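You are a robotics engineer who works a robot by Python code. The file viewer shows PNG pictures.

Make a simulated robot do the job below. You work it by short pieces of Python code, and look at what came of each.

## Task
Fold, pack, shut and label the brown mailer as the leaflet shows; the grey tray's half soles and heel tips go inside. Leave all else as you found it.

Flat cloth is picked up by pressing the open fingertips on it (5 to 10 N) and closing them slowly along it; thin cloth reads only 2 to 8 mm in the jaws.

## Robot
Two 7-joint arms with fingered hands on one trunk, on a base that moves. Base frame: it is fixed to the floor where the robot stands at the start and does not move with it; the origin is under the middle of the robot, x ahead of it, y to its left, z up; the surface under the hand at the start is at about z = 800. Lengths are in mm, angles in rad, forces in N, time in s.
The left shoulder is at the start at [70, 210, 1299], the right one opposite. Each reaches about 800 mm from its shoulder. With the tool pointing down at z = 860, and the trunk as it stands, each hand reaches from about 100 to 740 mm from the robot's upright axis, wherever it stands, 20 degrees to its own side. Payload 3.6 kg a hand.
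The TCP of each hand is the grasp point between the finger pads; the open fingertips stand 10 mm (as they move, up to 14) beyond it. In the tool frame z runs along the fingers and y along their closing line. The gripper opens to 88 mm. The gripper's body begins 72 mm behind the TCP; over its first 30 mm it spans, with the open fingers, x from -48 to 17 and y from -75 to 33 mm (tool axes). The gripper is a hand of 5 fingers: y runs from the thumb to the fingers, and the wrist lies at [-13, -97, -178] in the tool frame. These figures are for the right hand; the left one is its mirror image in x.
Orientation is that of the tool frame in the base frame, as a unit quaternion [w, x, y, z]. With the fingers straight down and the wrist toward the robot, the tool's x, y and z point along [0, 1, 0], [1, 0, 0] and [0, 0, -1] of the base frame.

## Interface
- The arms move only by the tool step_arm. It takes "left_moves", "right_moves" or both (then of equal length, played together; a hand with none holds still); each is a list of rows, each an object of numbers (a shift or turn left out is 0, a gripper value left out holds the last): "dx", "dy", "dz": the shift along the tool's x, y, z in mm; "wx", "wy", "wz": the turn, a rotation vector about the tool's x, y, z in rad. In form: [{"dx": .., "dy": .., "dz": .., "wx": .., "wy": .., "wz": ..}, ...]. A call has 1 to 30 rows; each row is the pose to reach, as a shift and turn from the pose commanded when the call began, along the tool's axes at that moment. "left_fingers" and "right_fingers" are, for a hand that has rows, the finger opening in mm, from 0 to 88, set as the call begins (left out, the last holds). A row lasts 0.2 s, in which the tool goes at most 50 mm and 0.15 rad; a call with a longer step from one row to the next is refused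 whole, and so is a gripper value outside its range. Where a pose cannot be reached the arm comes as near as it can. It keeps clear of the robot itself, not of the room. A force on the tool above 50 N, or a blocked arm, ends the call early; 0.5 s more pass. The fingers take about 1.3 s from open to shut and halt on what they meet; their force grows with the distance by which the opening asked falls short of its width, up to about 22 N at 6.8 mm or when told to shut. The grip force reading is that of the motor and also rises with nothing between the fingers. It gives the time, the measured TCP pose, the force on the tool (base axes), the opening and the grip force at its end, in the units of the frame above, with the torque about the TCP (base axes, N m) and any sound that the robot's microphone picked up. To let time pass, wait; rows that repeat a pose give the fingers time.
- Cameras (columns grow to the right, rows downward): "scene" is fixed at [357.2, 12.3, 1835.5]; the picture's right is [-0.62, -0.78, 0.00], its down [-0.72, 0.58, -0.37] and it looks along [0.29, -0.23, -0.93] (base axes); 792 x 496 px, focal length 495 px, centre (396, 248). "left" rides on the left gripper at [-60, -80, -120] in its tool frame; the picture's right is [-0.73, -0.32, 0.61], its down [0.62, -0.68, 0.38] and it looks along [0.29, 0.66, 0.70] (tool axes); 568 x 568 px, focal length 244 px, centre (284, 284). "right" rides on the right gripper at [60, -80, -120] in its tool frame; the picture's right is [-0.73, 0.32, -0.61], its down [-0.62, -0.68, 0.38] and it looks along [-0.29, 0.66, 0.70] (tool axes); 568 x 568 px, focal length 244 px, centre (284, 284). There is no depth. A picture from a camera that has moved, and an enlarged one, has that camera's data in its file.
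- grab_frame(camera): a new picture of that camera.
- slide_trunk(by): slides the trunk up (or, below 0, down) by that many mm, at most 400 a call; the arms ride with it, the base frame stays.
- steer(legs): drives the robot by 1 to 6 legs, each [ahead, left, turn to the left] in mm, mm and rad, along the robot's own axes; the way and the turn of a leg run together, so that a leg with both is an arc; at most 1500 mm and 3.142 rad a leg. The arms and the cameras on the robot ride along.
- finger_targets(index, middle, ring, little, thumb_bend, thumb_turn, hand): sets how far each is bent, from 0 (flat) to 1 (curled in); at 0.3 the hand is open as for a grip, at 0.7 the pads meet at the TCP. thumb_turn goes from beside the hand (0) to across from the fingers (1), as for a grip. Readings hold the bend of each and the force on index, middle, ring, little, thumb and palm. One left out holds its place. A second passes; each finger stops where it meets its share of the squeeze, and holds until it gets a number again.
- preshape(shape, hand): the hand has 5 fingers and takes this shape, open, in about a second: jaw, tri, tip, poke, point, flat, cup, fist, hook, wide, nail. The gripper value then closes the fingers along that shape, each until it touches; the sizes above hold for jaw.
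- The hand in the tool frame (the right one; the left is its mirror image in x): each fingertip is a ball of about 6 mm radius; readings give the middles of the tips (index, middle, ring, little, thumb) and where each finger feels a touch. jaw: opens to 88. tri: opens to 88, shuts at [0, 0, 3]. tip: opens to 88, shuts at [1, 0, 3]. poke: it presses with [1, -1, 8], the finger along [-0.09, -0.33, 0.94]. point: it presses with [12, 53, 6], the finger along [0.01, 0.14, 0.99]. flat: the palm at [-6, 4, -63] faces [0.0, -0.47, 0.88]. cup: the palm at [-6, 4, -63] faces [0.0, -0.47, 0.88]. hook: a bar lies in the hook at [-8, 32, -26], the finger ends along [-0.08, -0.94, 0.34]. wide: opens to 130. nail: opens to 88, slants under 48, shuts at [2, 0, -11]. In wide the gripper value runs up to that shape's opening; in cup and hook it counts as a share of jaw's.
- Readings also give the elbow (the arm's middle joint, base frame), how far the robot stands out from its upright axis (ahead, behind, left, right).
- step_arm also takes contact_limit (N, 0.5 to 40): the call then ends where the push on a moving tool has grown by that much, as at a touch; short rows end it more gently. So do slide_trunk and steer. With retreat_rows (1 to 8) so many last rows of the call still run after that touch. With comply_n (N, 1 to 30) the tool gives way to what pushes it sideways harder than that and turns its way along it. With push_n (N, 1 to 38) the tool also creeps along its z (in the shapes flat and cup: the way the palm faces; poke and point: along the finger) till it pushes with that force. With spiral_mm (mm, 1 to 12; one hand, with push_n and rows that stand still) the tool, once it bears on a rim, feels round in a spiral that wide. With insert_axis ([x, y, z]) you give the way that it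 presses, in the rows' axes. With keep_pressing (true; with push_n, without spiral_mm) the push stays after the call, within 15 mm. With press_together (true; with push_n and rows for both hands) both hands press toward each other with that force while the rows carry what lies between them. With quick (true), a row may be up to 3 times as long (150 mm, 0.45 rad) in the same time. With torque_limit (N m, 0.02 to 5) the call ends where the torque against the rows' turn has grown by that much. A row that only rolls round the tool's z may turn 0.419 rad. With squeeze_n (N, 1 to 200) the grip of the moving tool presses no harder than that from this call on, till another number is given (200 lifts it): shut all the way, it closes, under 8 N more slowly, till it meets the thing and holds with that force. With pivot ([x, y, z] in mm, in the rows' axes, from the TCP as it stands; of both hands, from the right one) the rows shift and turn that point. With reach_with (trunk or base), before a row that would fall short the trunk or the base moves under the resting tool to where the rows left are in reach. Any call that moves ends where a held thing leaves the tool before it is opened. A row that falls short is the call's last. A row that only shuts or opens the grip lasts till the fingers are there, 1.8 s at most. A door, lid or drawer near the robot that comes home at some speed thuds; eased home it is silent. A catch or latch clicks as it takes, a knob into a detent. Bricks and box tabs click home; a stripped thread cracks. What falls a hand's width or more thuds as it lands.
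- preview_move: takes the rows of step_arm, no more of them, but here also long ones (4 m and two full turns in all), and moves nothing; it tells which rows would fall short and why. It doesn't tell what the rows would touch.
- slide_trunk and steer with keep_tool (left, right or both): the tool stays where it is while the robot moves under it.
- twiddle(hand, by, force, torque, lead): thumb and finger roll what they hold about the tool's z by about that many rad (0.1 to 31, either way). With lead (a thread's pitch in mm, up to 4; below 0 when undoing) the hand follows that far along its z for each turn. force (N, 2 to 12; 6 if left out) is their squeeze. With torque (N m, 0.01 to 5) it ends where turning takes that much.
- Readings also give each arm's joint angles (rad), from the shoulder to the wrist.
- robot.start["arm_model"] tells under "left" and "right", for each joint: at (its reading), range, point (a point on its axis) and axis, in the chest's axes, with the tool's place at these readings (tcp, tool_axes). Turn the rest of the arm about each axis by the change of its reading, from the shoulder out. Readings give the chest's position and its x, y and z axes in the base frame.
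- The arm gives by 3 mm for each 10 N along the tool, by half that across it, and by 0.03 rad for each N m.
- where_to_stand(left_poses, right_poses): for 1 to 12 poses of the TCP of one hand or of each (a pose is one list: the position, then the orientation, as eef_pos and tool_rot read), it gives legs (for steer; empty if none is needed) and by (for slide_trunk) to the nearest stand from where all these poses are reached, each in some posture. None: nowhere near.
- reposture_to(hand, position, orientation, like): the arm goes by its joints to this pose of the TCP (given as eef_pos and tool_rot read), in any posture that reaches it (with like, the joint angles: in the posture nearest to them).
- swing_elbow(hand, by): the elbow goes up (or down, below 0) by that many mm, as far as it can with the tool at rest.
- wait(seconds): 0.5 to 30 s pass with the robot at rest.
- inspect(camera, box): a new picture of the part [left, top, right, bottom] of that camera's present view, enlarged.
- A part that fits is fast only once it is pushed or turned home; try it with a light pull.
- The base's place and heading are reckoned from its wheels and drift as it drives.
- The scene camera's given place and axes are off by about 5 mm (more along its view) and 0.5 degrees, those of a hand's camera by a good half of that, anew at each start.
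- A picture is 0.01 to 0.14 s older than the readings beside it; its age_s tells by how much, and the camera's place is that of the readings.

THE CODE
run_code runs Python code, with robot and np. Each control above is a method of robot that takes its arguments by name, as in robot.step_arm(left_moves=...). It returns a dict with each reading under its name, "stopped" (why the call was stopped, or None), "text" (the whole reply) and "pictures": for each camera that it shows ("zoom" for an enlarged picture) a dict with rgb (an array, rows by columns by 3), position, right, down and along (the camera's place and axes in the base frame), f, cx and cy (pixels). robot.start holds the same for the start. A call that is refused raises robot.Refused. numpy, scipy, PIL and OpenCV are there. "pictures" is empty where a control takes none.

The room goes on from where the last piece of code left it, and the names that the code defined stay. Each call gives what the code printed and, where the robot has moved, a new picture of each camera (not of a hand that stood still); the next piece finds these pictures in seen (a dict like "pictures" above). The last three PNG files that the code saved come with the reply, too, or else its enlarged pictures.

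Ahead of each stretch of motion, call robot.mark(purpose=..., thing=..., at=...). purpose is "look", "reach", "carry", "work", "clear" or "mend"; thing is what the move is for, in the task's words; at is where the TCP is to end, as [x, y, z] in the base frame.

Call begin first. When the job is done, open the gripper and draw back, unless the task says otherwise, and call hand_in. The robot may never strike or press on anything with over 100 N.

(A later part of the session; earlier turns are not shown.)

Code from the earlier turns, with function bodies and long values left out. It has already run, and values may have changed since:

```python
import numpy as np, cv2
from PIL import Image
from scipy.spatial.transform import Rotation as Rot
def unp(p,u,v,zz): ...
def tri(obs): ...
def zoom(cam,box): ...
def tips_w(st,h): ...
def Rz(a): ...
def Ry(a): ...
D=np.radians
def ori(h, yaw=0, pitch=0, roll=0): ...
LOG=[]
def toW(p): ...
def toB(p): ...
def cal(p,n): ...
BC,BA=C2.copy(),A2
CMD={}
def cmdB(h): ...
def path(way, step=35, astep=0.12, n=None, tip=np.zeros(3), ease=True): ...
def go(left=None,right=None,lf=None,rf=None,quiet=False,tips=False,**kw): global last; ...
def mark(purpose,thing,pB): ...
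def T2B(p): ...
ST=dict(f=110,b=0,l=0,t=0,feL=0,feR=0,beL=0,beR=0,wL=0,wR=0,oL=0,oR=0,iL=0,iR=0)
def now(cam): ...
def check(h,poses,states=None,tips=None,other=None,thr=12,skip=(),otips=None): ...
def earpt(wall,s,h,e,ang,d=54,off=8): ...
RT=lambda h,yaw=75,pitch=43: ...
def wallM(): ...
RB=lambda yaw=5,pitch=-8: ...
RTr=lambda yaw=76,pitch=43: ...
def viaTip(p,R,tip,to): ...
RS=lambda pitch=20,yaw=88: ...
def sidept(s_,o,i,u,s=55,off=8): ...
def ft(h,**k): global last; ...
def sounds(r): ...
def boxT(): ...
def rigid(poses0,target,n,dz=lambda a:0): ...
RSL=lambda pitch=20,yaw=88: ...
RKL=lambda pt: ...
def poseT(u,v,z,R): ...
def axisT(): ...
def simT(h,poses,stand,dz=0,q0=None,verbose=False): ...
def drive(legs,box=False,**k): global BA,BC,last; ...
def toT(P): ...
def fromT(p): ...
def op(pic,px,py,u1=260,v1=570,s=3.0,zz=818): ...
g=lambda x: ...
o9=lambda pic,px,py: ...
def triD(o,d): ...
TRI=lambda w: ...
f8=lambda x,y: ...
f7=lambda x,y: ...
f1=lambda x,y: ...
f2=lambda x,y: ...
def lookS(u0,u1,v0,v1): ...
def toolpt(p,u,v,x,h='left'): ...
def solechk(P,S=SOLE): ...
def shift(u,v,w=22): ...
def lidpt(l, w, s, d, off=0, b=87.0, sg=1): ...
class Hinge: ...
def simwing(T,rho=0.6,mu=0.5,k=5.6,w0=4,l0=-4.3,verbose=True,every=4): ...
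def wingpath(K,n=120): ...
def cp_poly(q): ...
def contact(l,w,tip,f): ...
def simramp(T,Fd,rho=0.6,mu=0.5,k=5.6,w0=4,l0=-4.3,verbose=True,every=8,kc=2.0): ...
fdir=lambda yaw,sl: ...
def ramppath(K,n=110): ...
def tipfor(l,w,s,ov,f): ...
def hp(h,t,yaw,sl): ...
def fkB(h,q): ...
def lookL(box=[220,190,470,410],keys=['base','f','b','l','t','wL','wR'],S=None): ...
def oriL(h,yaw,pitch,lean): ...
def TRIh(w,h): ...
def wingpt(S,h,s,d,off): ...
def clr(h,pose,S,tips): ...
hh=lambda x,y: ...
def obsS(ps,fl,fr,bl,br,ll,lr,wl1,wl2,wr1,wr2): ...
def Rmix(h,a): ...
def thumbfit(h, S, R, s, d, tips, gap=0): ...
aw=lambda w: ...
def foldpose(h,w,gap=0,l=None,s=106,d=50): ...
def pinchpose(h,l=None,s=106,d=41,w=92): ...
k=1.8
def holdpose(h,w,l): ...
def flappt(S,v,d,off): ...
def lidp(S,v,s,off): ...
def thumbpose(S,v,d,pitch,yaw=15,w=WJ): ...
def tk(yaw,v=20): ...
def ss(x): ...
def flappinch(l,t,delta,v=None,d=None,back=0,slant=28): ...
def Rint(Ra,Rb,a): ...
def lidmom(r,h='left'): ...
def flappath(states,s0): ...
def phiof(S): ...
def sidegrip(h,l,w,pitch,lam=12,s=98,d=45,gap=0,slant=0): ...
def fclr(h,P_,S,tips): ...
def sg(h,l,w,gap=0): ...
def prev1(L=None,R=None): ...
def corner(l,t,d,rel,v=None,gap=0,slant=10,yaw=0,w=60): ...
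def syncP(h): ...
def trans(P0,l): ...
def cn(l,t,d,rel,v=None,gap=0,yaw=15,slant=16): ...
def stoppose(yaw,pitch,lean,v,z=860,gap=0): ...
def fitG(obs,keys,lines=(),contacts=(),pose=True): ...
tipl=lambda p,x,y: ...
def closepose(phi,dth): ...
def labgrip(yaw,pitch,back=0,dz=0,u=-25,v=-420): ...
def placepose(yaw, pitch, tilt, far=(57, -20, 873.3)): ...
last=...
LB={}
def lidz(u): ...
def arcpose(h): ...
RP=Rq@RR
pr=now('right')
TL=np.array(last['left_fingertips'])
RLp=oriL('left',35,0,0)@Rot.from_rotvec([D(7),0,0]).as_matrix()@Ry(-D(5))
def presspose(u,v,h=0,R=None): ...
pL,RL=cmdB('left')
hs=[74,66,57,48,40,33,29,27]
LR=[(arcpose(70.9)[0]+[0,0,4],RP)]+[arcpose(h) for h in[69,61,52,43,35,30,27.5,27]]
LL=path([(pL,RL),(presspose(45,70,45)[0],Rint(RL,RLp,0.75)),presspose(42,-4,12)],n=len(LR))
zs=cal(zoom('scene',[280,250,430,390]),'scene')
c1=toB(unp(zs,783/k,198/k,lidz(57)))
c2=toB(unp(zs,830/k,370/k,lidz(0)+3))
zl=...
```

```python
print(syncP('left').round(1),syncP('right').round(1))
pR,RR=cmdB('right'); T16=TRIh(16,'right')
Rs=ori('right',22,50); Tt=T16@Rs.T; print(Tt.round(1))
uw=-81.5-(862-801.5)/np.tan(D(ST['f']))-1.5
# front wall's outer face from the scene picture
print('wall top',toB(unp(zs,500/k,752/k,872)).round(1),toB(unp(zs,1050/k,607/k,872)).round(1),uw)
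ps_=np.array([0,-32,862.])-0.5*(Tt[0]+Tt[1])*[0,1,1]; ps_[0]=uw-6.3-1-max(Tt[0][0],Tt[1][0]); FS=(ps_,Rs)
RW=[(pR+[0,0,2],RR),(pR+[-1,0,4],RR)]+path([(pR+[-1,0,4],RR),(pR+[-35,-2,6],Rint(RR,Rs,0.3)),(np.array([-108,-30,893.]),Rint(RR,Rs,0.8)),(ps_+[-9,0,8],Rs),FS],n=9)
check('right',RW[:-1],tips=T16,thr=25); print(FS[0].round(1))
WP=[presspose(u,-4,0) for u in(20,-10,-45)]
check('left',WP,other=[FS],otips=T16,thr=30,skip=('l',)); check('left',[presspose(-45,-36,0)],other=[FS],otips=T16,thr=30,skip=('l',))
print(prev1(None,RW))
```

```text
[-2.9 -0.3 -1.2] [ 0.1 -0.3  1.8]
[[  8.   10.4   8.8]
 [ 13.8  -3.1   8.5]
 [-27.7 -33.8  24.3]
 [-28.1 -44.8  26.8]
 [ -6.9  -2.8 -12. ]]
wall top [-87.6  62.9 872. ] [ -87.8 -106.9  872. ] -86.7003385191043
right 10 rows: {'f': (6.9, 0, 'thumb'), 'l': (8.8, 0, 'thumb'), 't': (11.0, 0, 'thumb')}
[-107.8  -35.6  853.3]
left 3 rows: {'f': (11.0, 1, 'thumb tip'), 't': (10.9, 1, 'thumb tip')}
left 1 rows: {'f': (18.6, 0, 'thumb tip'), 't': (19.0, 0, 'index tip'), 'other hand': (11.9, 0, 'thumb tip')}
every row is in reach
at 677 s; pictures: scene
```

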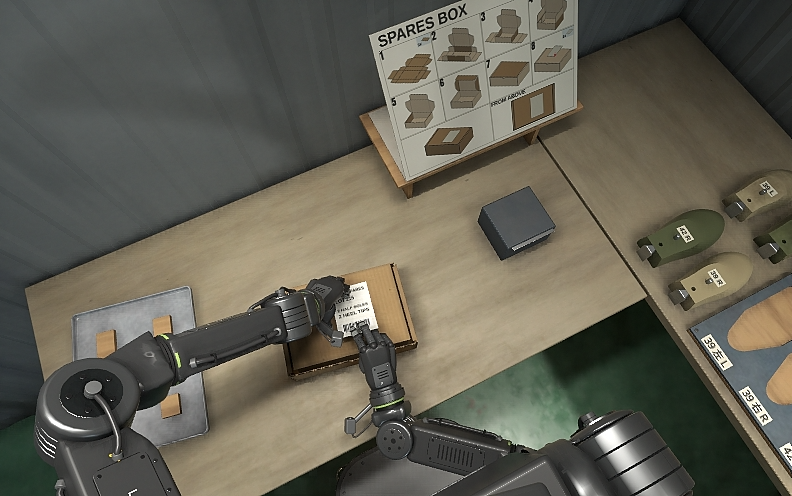

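```python
ps_=ps_+[-2,-6,0]; FS=(ps_,Rs)
RW=[(pR+[0,0,2],RR),(pR+[-1,0,4],RR)]+path([(pR+[-1,0,4],RR),(pR+[-35,-2,6],Rint(RR,Rs,0.3)),(np.array([-112,-33,893.]),Rint(RR,Rs,0.8)),(ps_+[-9,0,8],Rs),FS],n=9)
mark('clear','label',FS[0])
r=go(None,RW,rf=16,squeeze_n=200,tips=True)
pl=now('left'); zl=cal(zoom('left',[220,150,480,410]),'left'); Image.fromarray(cv2.resize(zl['rgb'],None,fx=1.8,fy=1.8,interpolation=cv2.INTER_CUBIC)).save('l.png')
zs=cal(zoom('scene',[280,250,430,390]),'scene'); Image.fromarray(cv2.resize(zs['rgb'],None,fx=1.8,fy=1.8,interpolation=cv2.INTER_CUBIC)).save('s.png')
```

```text
!! right off by 9.6 0.017
t=680.0 stopped=None
 left: pB=[  7.    8.8 888.2] fB=[0.  0.9 2.8] w=62.3 ff=[0.0, 2.8, 0.0, 0.0, 0.1, 0.0] q=[ 1.57  0.29 -2.27  1.66  0.97 -0.44  1.06]
   tipsB=[(33.4, -15.9, 881.4), (40.6, -5.1, 878.7), (49.5, 6.8, 881.7), (59.9, 16.8, 890.7), (-23.3, 30.2, 890.0)]
 right: pB=[-113.3  -42.5  862.2] fB=[-5.6 -0.1 22.6] w=18.3 ff=[9.1, 10.8, 2.2, 0.0, 0.0, 0.0] q=[-0.36  0.4  -0.87  1.83  1.3   0.78 -1.21]
   tipsB=[(-100.5, -28.7, 875.8), (-95.2, -42.2, 875.5), (-143.2, -77.4, 887.1), (-143.0, -87.6, 889.1), (-119.8, -45.0, 849.1)]
  left_touch: [None, [12.9, 37.2, 10.7], None, None, None]
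  right_touch: [[7.4, 18.2, 6.3], [-5.5, 19.2, 8.6], [-23.5, 0.2, -26.1], None, None]
  right joints allow a turn about the tool's z of: [1.396, -0.873]
at 680 s; pictures: scene, right, l.png, s.png
```

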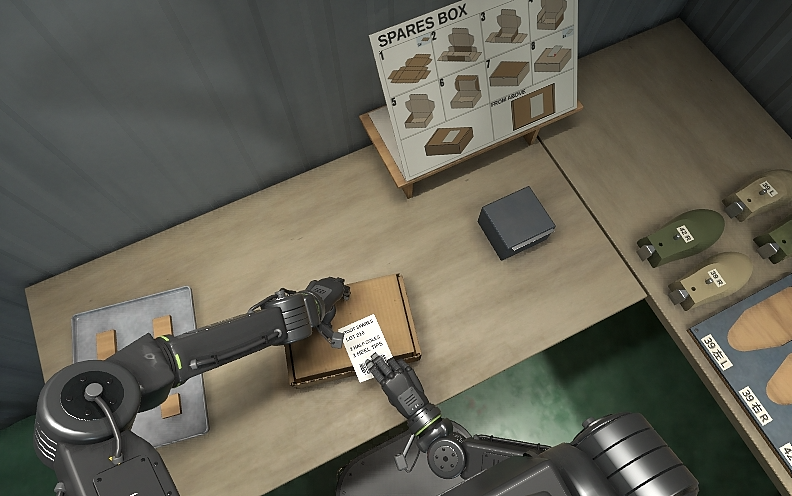

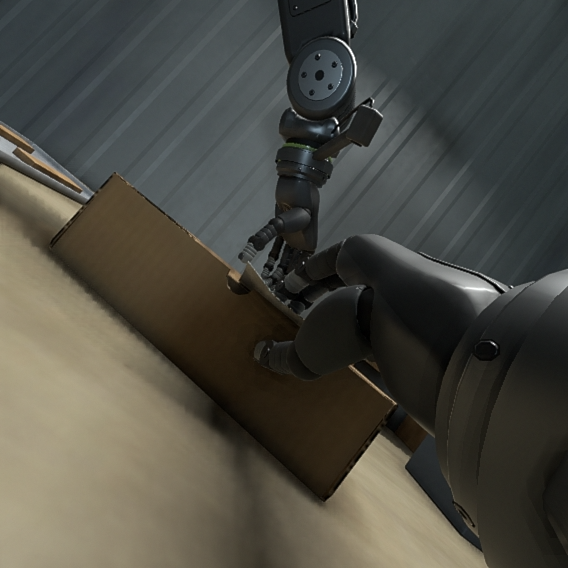

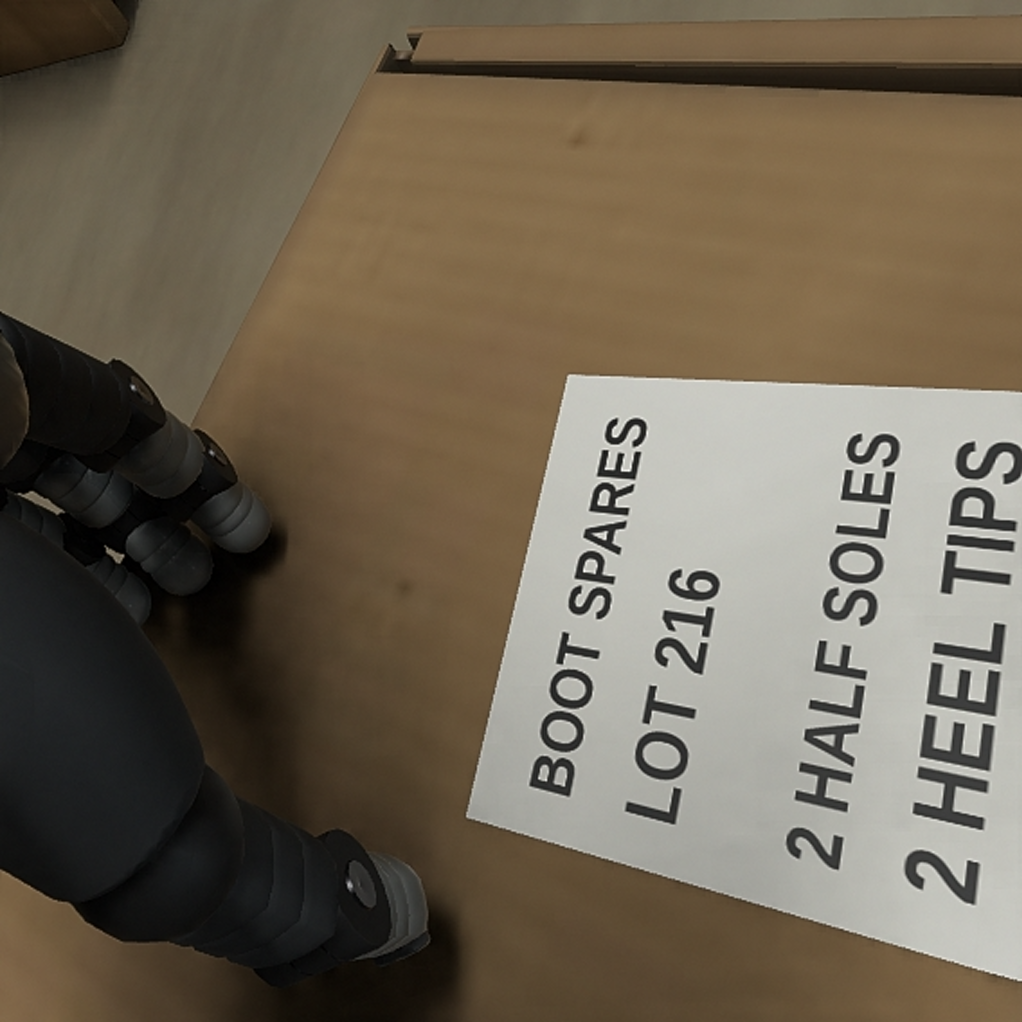

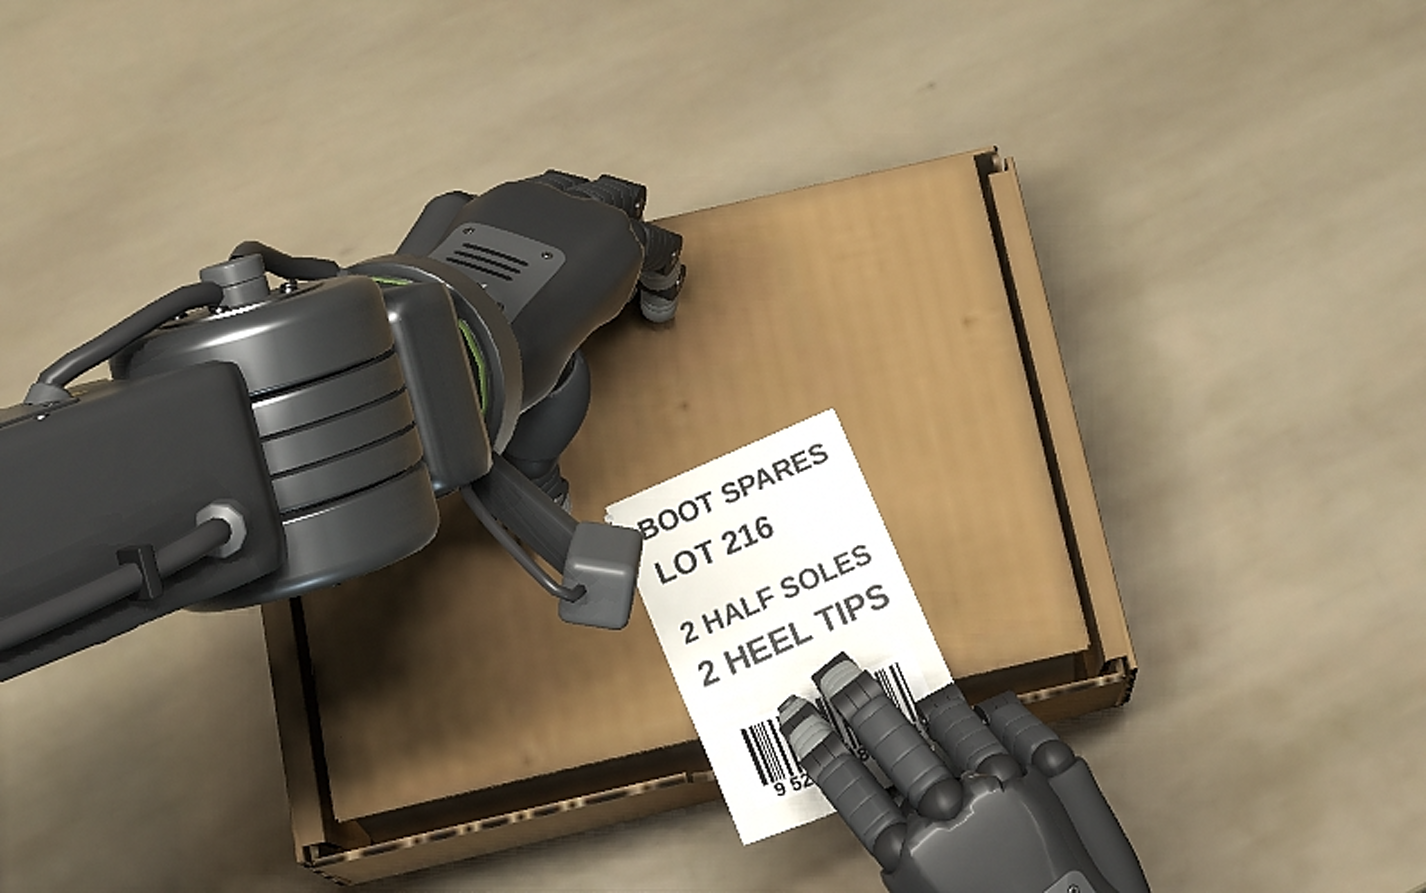

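```python
print(LOG[-1][-900:])
zr=cal(zoom('right',[200,240,350,390]),'right'); Image.fromarray(cv2.resize(g(zr['rgb']),None,fx=1.8,fy=1.8,interpolation=cv2.INTER_CUBIC)).save('r.png')
zl=cal(zoom('left',[330,200,568,438]),'left'); Image.fromarray(cv2.resize(g(zl['rgb']),None,fx=1.8,fy=1.8,interpolation=cv2.INTER_CUBIC)).save('l.png')
```

```text
ght_tool_rot: [0.307, 0.646, 0.63, 0.301]
right_ft_force: [-5.2, 2.1, 22.6]
right_ft_torque: [-0.03, -0.39, -0.07]
right_width: 18.3
right_finger_force: 0.0
right_shape: tri
right_bend: [0.55, 0.55, 0.95, 0.96, 0.63, 1.0]
right_finger forces: [9.1, 10.8, 2.2, 0.0, 0.0, 0.0]
right_fingertips: [[8.0, 21.3, 4.7], [-6.5, 21.0, 4.8], [-21.0, -6.3, -47.4], [-30.5, -7.1, -51.5], [0.1, -14.5, 2.9]]
right_touch: [[7.4, 18.2, 6.3], [-5.5, 19.2, 8.6], [-23.5, 0.2, -26.1], -, -]
right_joint angles: [-0.365, 0.4, -0.869, 1.829, 1.299, 0.784, -1.213]
right_elbow: [97.2, -228.7, 1007.0]
right joints allow a turn about the tool's z of: [1.396, -0.873]
trunk travel left (down, up): [-819.0, 121.0]
robot x, y, heading: [174.0, 70.0, -0.212]
stands out: [528.0, 267.0, 349.0, 380.0]
chest position: [175.7, 73.2, 1283.4]
chest axes: [[0.978, -0.2086, 0.0014], [0.2086, 0.978, -0.0003], [-0.0013, 0.0006, 1.0]]
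at 680 s; pictures: r.png, l.png
```

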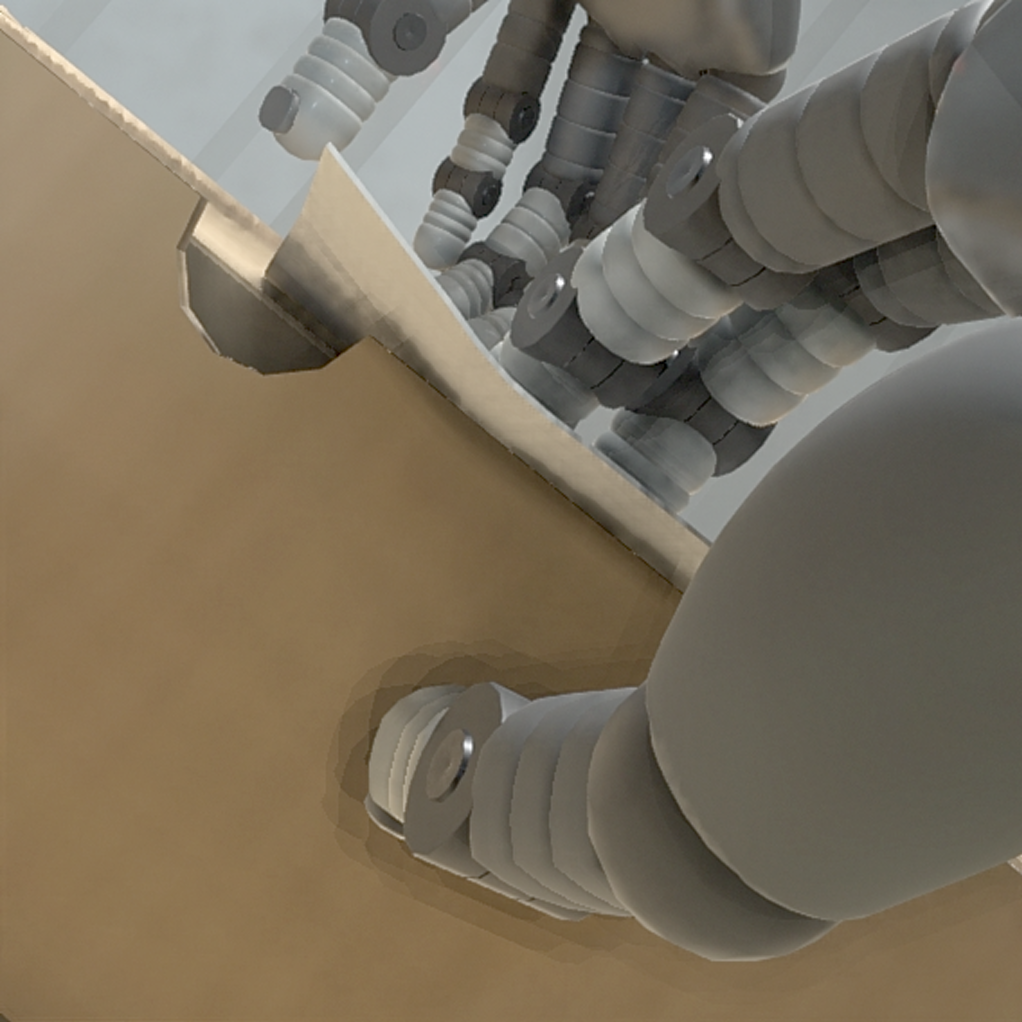

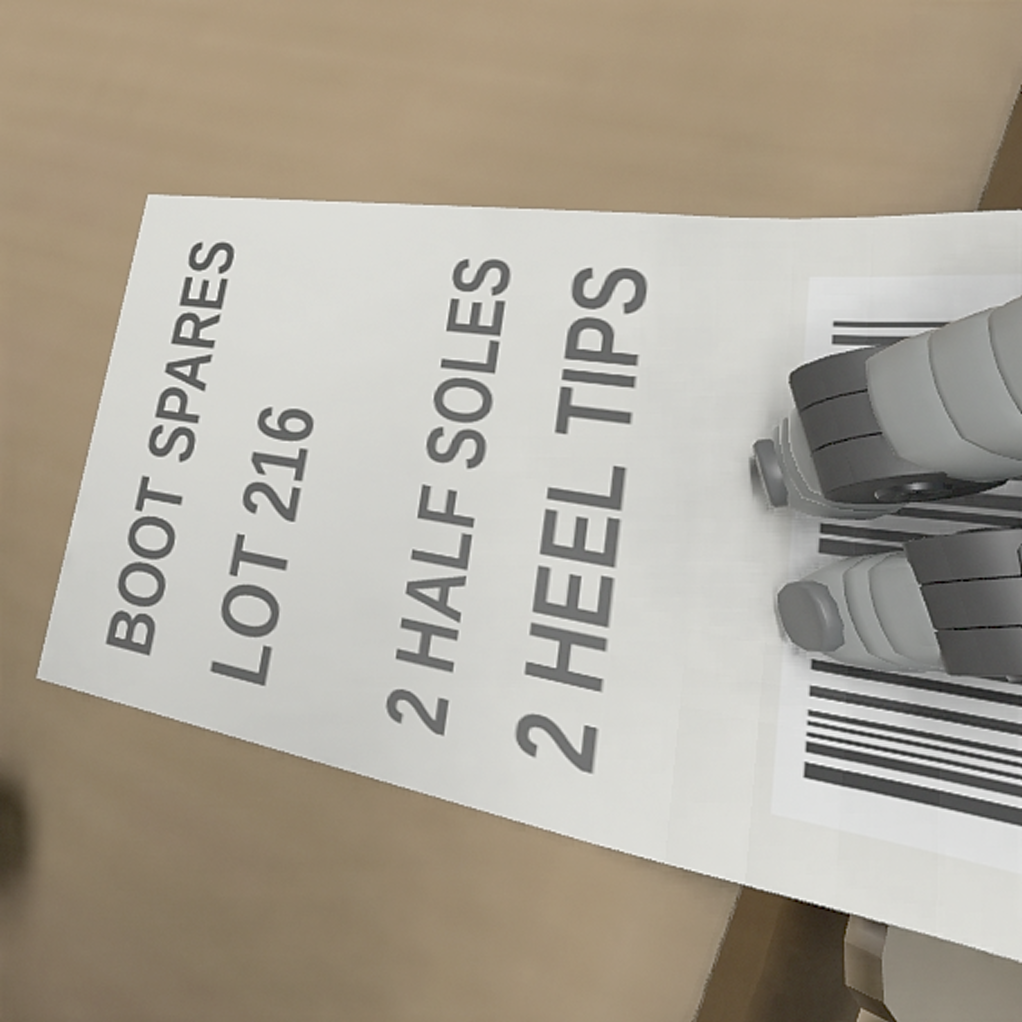

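```python
print(syncP('right').round(1))
CMD['right']=(toW(FS[0]),Rz(BA)@FS[1])
pR,RR=cmdB('right'); R2_=ori('right',17,58)
UP=[(pR+[0,0,6],RR),(pR+[-1,0,14],Rint(RR,R2_,0.2)),(pR+[-5,0,21],Rint(RR,R2_,0.6)),(pR+[-10,0,23],R2_)]
print([(UP[-1][0]+R2_@t).round(1) for t in TRIh(18,'right')])
mark('mend','label',UP[-1][0])
r=go(None,UP,tips=True)
zs=cal(zoom('scene',[280,260,430,400]),'scene'); Image.fromarray(cv2.resize(zs['rgb'],None,fx=1.8,fy=1.8,interpolation=cv2.INTER_CUBIC)).save('s.png')
zr=cal(zoom('right',[200,240,350,390]),'right'); Image.fromarray(cv2.resize(g(zr['rgb']),None,fx=1.8,fy=1.8,interpolation=cv2.INTER_CUBIC)).save('r.png')
zl=cal(zoom('left',[300,190,568,458]),'left'); Image.fromarray(cv2.resize(g(zl['rgb']),None,fx=1.8,fy=1.8,interpolation=cv2.INTER_CUBIC)).save('l.png')
```

```text
[ 3.8 -0.8 -9.7]
[array([-111.7,  -32.3,  887.5]), array([-107.1,  -46.1,  887.3]), array([-153.2,  -73.8,  895.1]), array([-154.8,  -84.8,  896.9]), array([-125.7,  -43.5,  862.6])]
t=681.4 stopped=None
 left: pB=[  8.4  10.  889.2] fB=[-0.5  0.4  2.7] w=61.6 ff=[0.0, 2.2, 0.0, 0.0, 0.0, 0.0] q=[ 1.57  0.29 -2.27  1.67  0.97 -0.44  1.06]
   tipsB=[(34.7, -14.8, 882.4), (42.2, -3.7, 880.9), (50.9, 7.8, 882.5), (61.3, 17.7, 891.5), (-21.7, 31.5, 891.1)]
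 right: pB=[-119.6  -42.   875.1] fB=[ 0.9 -0.5  0.4] w=14.6 ff=[0.0, 0.0, 0.0, 0.0, 0.1, 0.1] q=[-0.38  0.36 -0.91  1.78  1.15  0.95 -1.14]
   tipsB=[(-115.0, -34.4, 882.1), (-111.8, -48.9, 882.0), (-154.8, -73.9, 894.3), (-156.8, -85.5, 897.1), (-126.4, -43.7, 861.9)]
  left_touch: [None, [13.4, 36.4, 9.4], None, None, None]
  right joints allow a turn about the tool's z of: [1.396, -1.047]
at 681 s; pictures: scene, right, s.png, r.png, l.png
```

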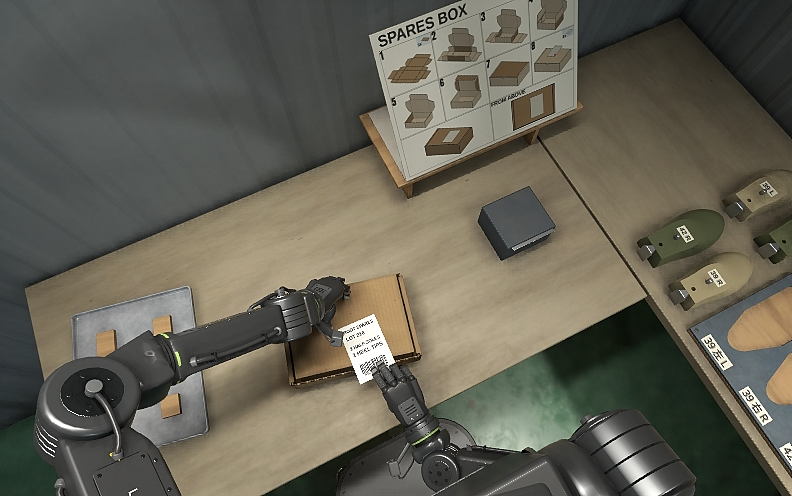

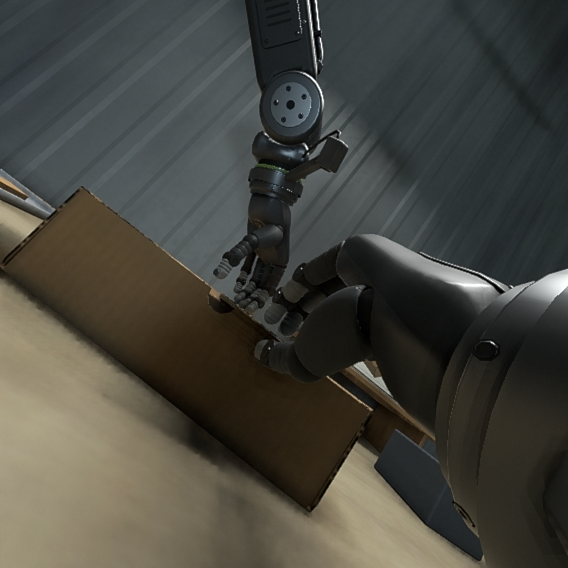

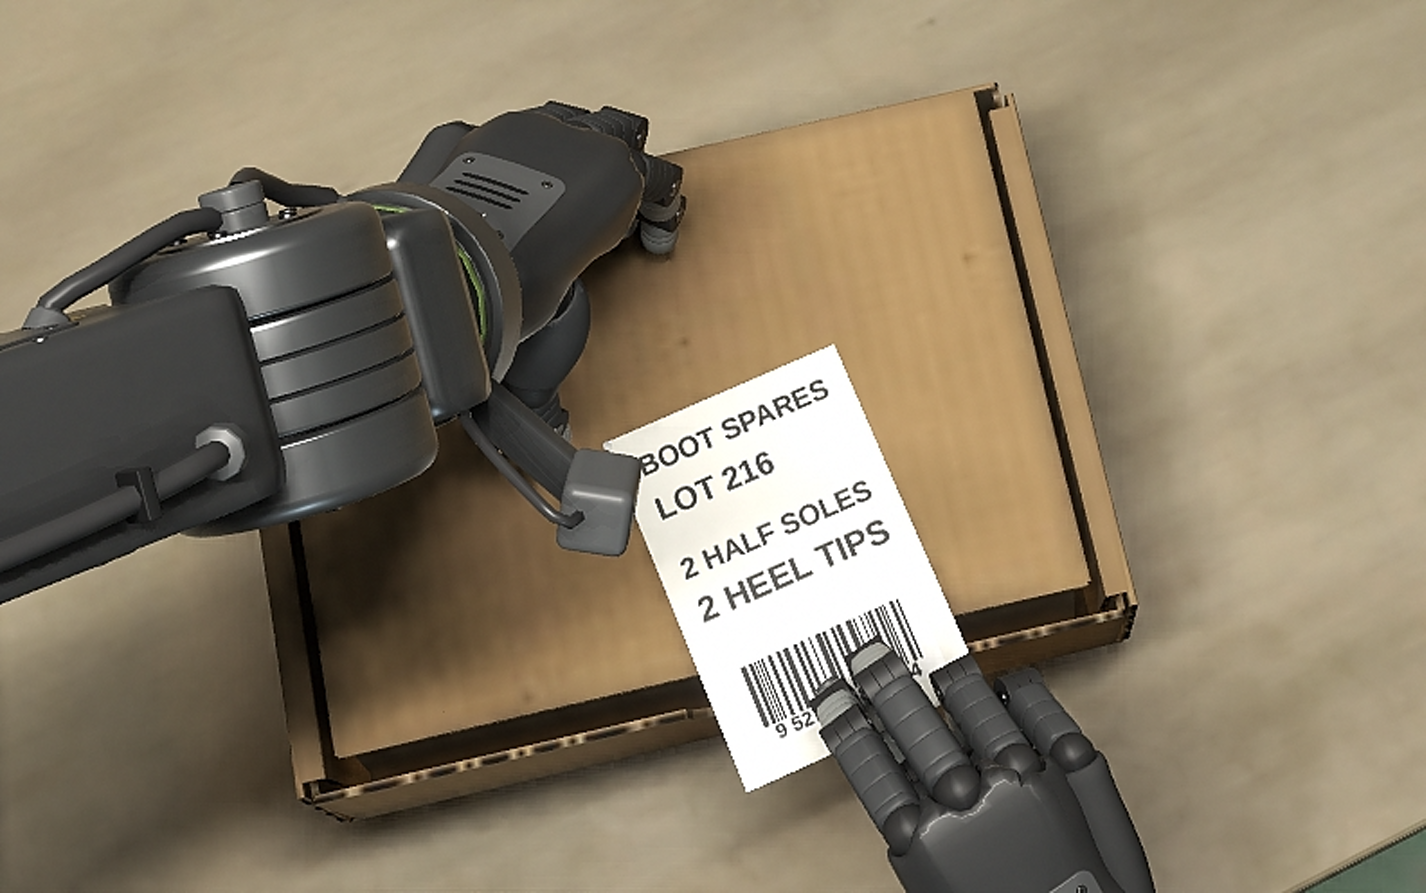

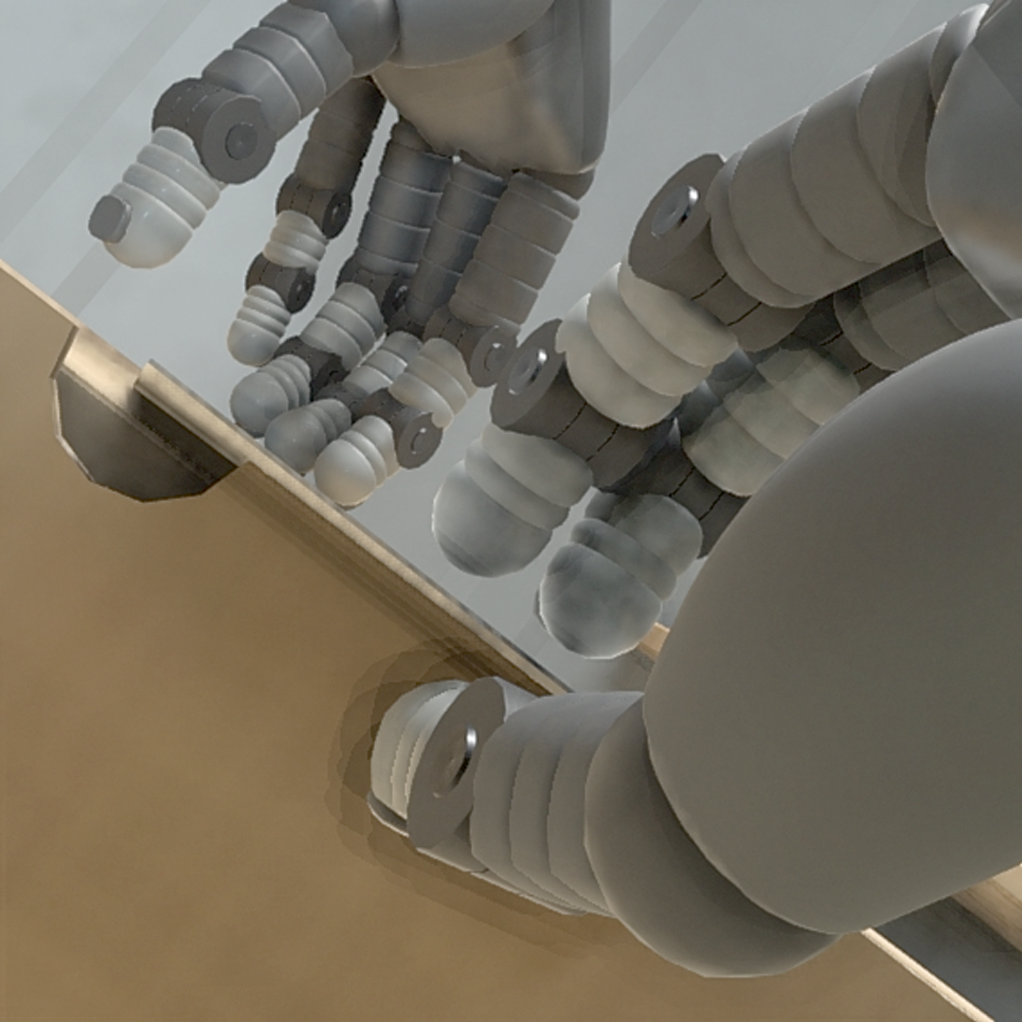

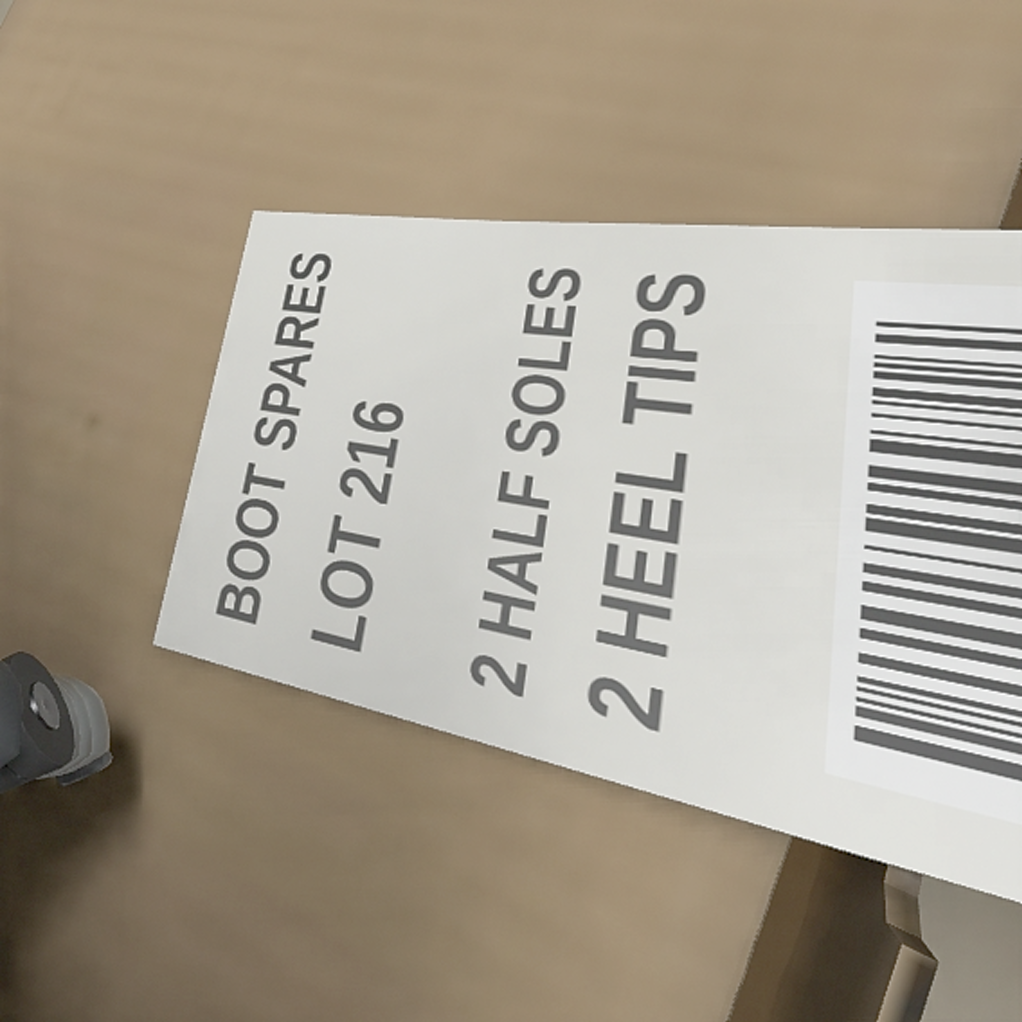

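```python
obs=[(zs,(297/k,789/k),'oL',(-83,197,-1)),(zs,(1135/k,594/k),'oR',(-83,-197,-1)),(zs,(335/k,757/k),'l',(311.7,115,-1.5)),(zs,(1089/k,584/k),'l',(311.7,-115,-1.5)),(zs,(994/k,85/k),'b',(152.2,-122.7))]
fitG(obs,[])
for n_,o in {'BL':[(zs,604/k,443/k),(zl,154/k,644/k)],'BR':[(zs,834/k,344/k),(zl,254/k,210/k)],'FL':[(zs,747/k,792/k),(zr,150/k,362/k)]}.items():
    X,e=tri(o); LB[n_]=toB(X); print(n_,LB[n_].round(1),np.round(e,1),toB(unp(*o[0],872.5)).round(1))
for h in('left','right'): print(h,cmdB(h)[0].round(1),[toB(t).round(1) for t in tips_w(last,h)])
```

```text
box in table frame [-8.5  3.2] -13.0
{} res [ 0.1 -0.4 -0.8 -0.4  0.2  0.5  0.2 -0.3  0.3  0.7]
BL [ -2.9  18.9 873.3] [1.1 1.1] [ -2.4  20.  872.5]
BR [ 11.1 -55.2 874.7] [0.3 0.3] [ 12.  -55.1 872.5]
FL [-114.2   -2.7  874.7] [0.4 0.4] [-114.    -2.2  872.5]
left [ 29.5  13.2 887.2] [array([ 56.7, -10.2, 882.4]), array([ 63.8,   1.2, 880.9]), array([ 72.2,  13. , 882.5]), array([ 82.3,  23.2, 891.5]), array([ -1.2,  34.4, 891.1])]
right [-96.8 -41.8 876.3] [array([-92.3, -34.5, 882.1]), array([-88.6, -48.8, 882. ]), array([-130.8,  -75.2,  894.3]), array([-132.4,  -86.8,  897.1]), array([-103.4,  -44. ,  861.9])]
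at 681 s; pictures: none, as the robot has not moved
```

```python
Rg=ori('right',17,60)
pg=np.array([-98.3,-36.5,868.6])-Rg@np.array([0,-5.7,2.2]); print(pg.round(1),(pg+Rg@[8,3.7,4]).round(1),(pg+Rg@[-7.7,4.4,3]).round(1))
pR,RR=cmdB('right')
P=[((pR+pg)/2,Rint(RR,Rg,0.5)),(pg,Rg)]
print(prev1(None,P+[(pg+[10,0,40],Rg),(pg+[25,5,82],Rg)]))
mark('mend','label',pg)
r=go(None,P,quiet=True)
r=go(None,[(pg,Rg)],rf=0,squeeze_n=6,tips=True)
zr=cal(zoom('right',[200,240,350,390]),'right'); Image.fromarray(cv2.resize(g(zr['rgb']),None,fx=1.8,fy=1.8,interpolation=cv2.INTER_CUBIC)).save('r.png')
```

```text
[-97.4 -36.2 874.6] [-94.7 -27.  875.8] [-90.6 -42.2 876.9]
every row is in reach
t=684.0 stopped=None
 left: pB=[ 29.6  13.8 889.4] fB=[-0.8  0.5  3.2] w=61.6 ff=[0.0, 3.8, 0.1, 0.1, 0.0, 0.2] q=[ 1.57  0.29 -2.27  1.67  0.97 -0.44  1.06]
   tipsB=[(56.7, -10.2, 882.5), (63.5, 1.2, 881.2), (72.1, 13.0, 882.7), (82.2, 23.2, 891.7), (-1.3, 34.3, 891.4)]
 right: pB=[-97.5 -36.3 874.8] fB=[ 1.4 -0.2  2.6] w=0.5 ff=[4.1, 3.2, 0.0, 0.0, 2.7, 0.1] q=[-0.36  0.32 -0.92  1.72  1.1   1.01 -1.12]
   tipsB=[(-94.2, -27.1, 876.3), (-90.7, -41.3, 877.3), (-136.2, -70.4, 894.8), (-137.7, -79.5, 896.6), (-99.7, -37.0, 867.4)]
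  left_mean force: [-1.01, 0.06, 2.94]
  left_touch: [None, [12.3, 36.0, 9.7], None, None, None]
  right_mean force: [-0.04, -0.03, 1.52]
  right_touch: [[8.3, 0.7, 4.6], [-5.4, 2.2, 7.2], None, None, [0.0, -2.8, -1.8]]
  right joints allow a turn about the tool's z of: [1.396, -1.047]
at 684 s; pictures: scene, right, r.png
```

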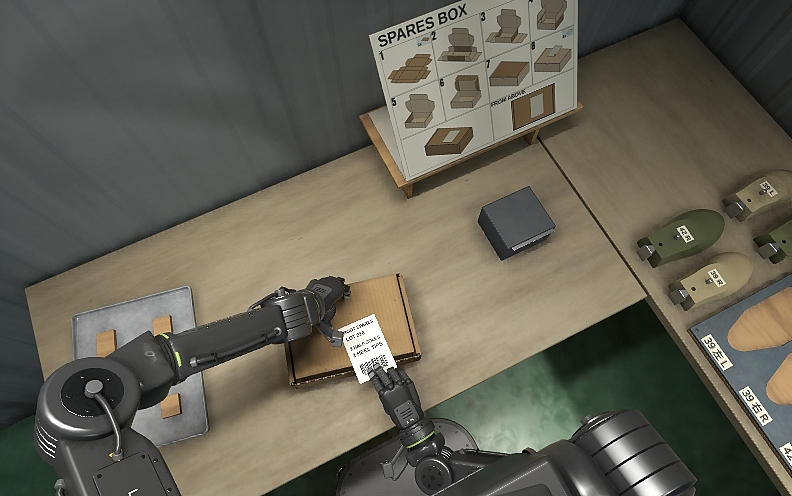

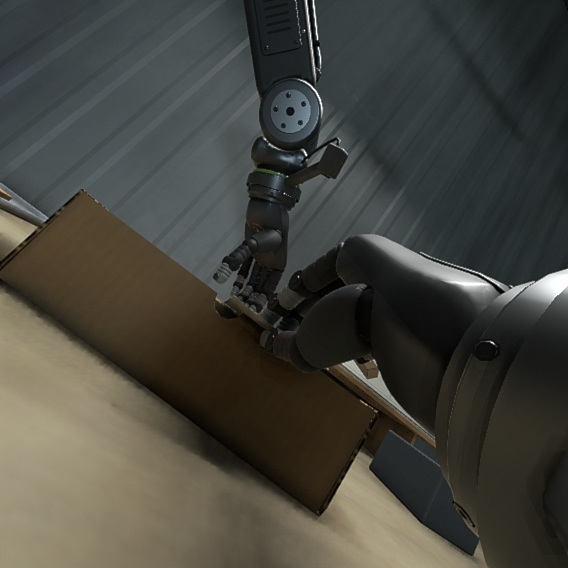

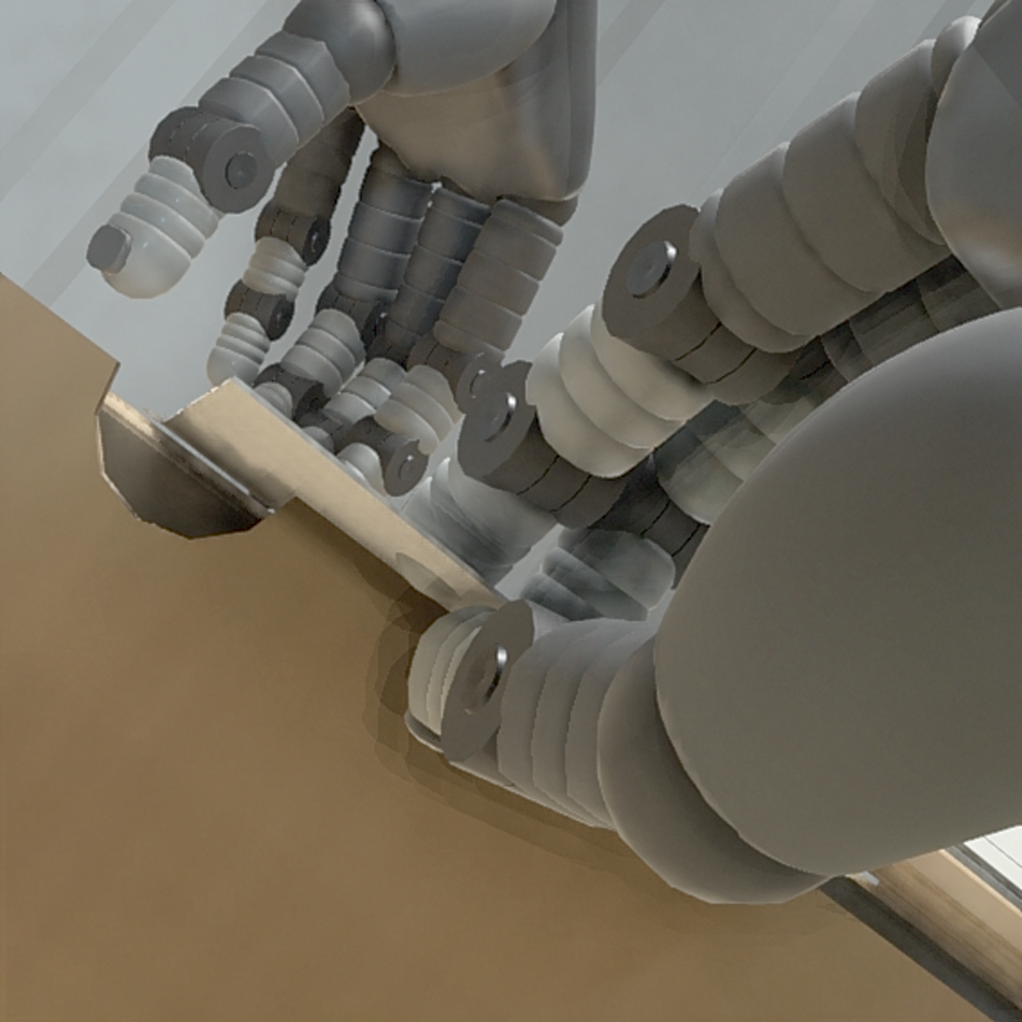

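```python
el=np.array([np.cos(D(11)),np.sin(D(11)),0])
PE=[(pg+el*(100-np.sqrt(100**2-h**2)+min(h*0.15,2))+[0,0,h],Rg) for h in(4,10,18,27,36,44)]
mark('mend','label',PE[-1][0])
r=go(None,PE,tips=True,contact_limit=5)
zs=cal(zoom('scene',[280,260,430,400]),'scene'); Image.fromarray(cv2.resize(zs['rgb'],None,fx=1.8,fy=1.8,interpolation=cv2.INTER_CUBIC)).save('s.png')
zr=cal(zoom('right',[170,230,370,430]),'right'); Image.fromarray(cv2.resize(g(zr['rgb']),None,fx=1.8,fy=1.8,interpolation=cv2.INTER_CUBIC)).save('r.png')
zl=cal(zoom('left',[300,160,568,428]),'left'); Image.fromarray(cv2.resize(zl['rgb'],None,fx=1.8,fy=1.8,interpolation=cv2.INTER_CUBIC)).save('l.png')
```

```text
t=686.4 stopped=None
 left: pB=[ 30.   14.1 889.3] fB=[-1.1  0.2  4.1] w=61.6 ff=[0.1, 4.4, 0.1, 0.0, 0.0, 0.0] q=[ 1.57  0.29 -2.27  1.67  0.97 -0.45  1.06]
   tipsB=[(57.2, -9.8, 882.4), (64.0, 1.6, 881.1), (72.5, 13.5, 882.6), (82.6, 23.8, 891.6), (-1.0, 34.4, 891.3)]
 right: pB=[-84.2 -34.  917.4] fB=[ 1.7  1.7 -2.1] w=0.2 ff=[1.9, 1.6, 0.0, 0.1, 3.3, 0.0] q=[-0.38  0.34 -0.89  1.9   1.18  0.92 -1.26]
   tipsB=[(-82.2, -25.9, 918.6), (-78.0, -39.4, 918.8), (-125.3, -68.3, 941.5), (-126.3, -79.3, 942.4), (-85.5, -33.0, 911.5)]
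  left_touch: [None, [12.9, 35.7, 10.3], None, None, None]
  right_touch: [[7.6, -0.6, 2.0], [-7.0, -0.6, 2.0], None, None, [0.0, -1.7, 2.6]]
  right joints allow a turn about the tool's z of: [1.222, -0.873]
at 686 s; pictures: scene, right, s.png, r.png, l.png
```

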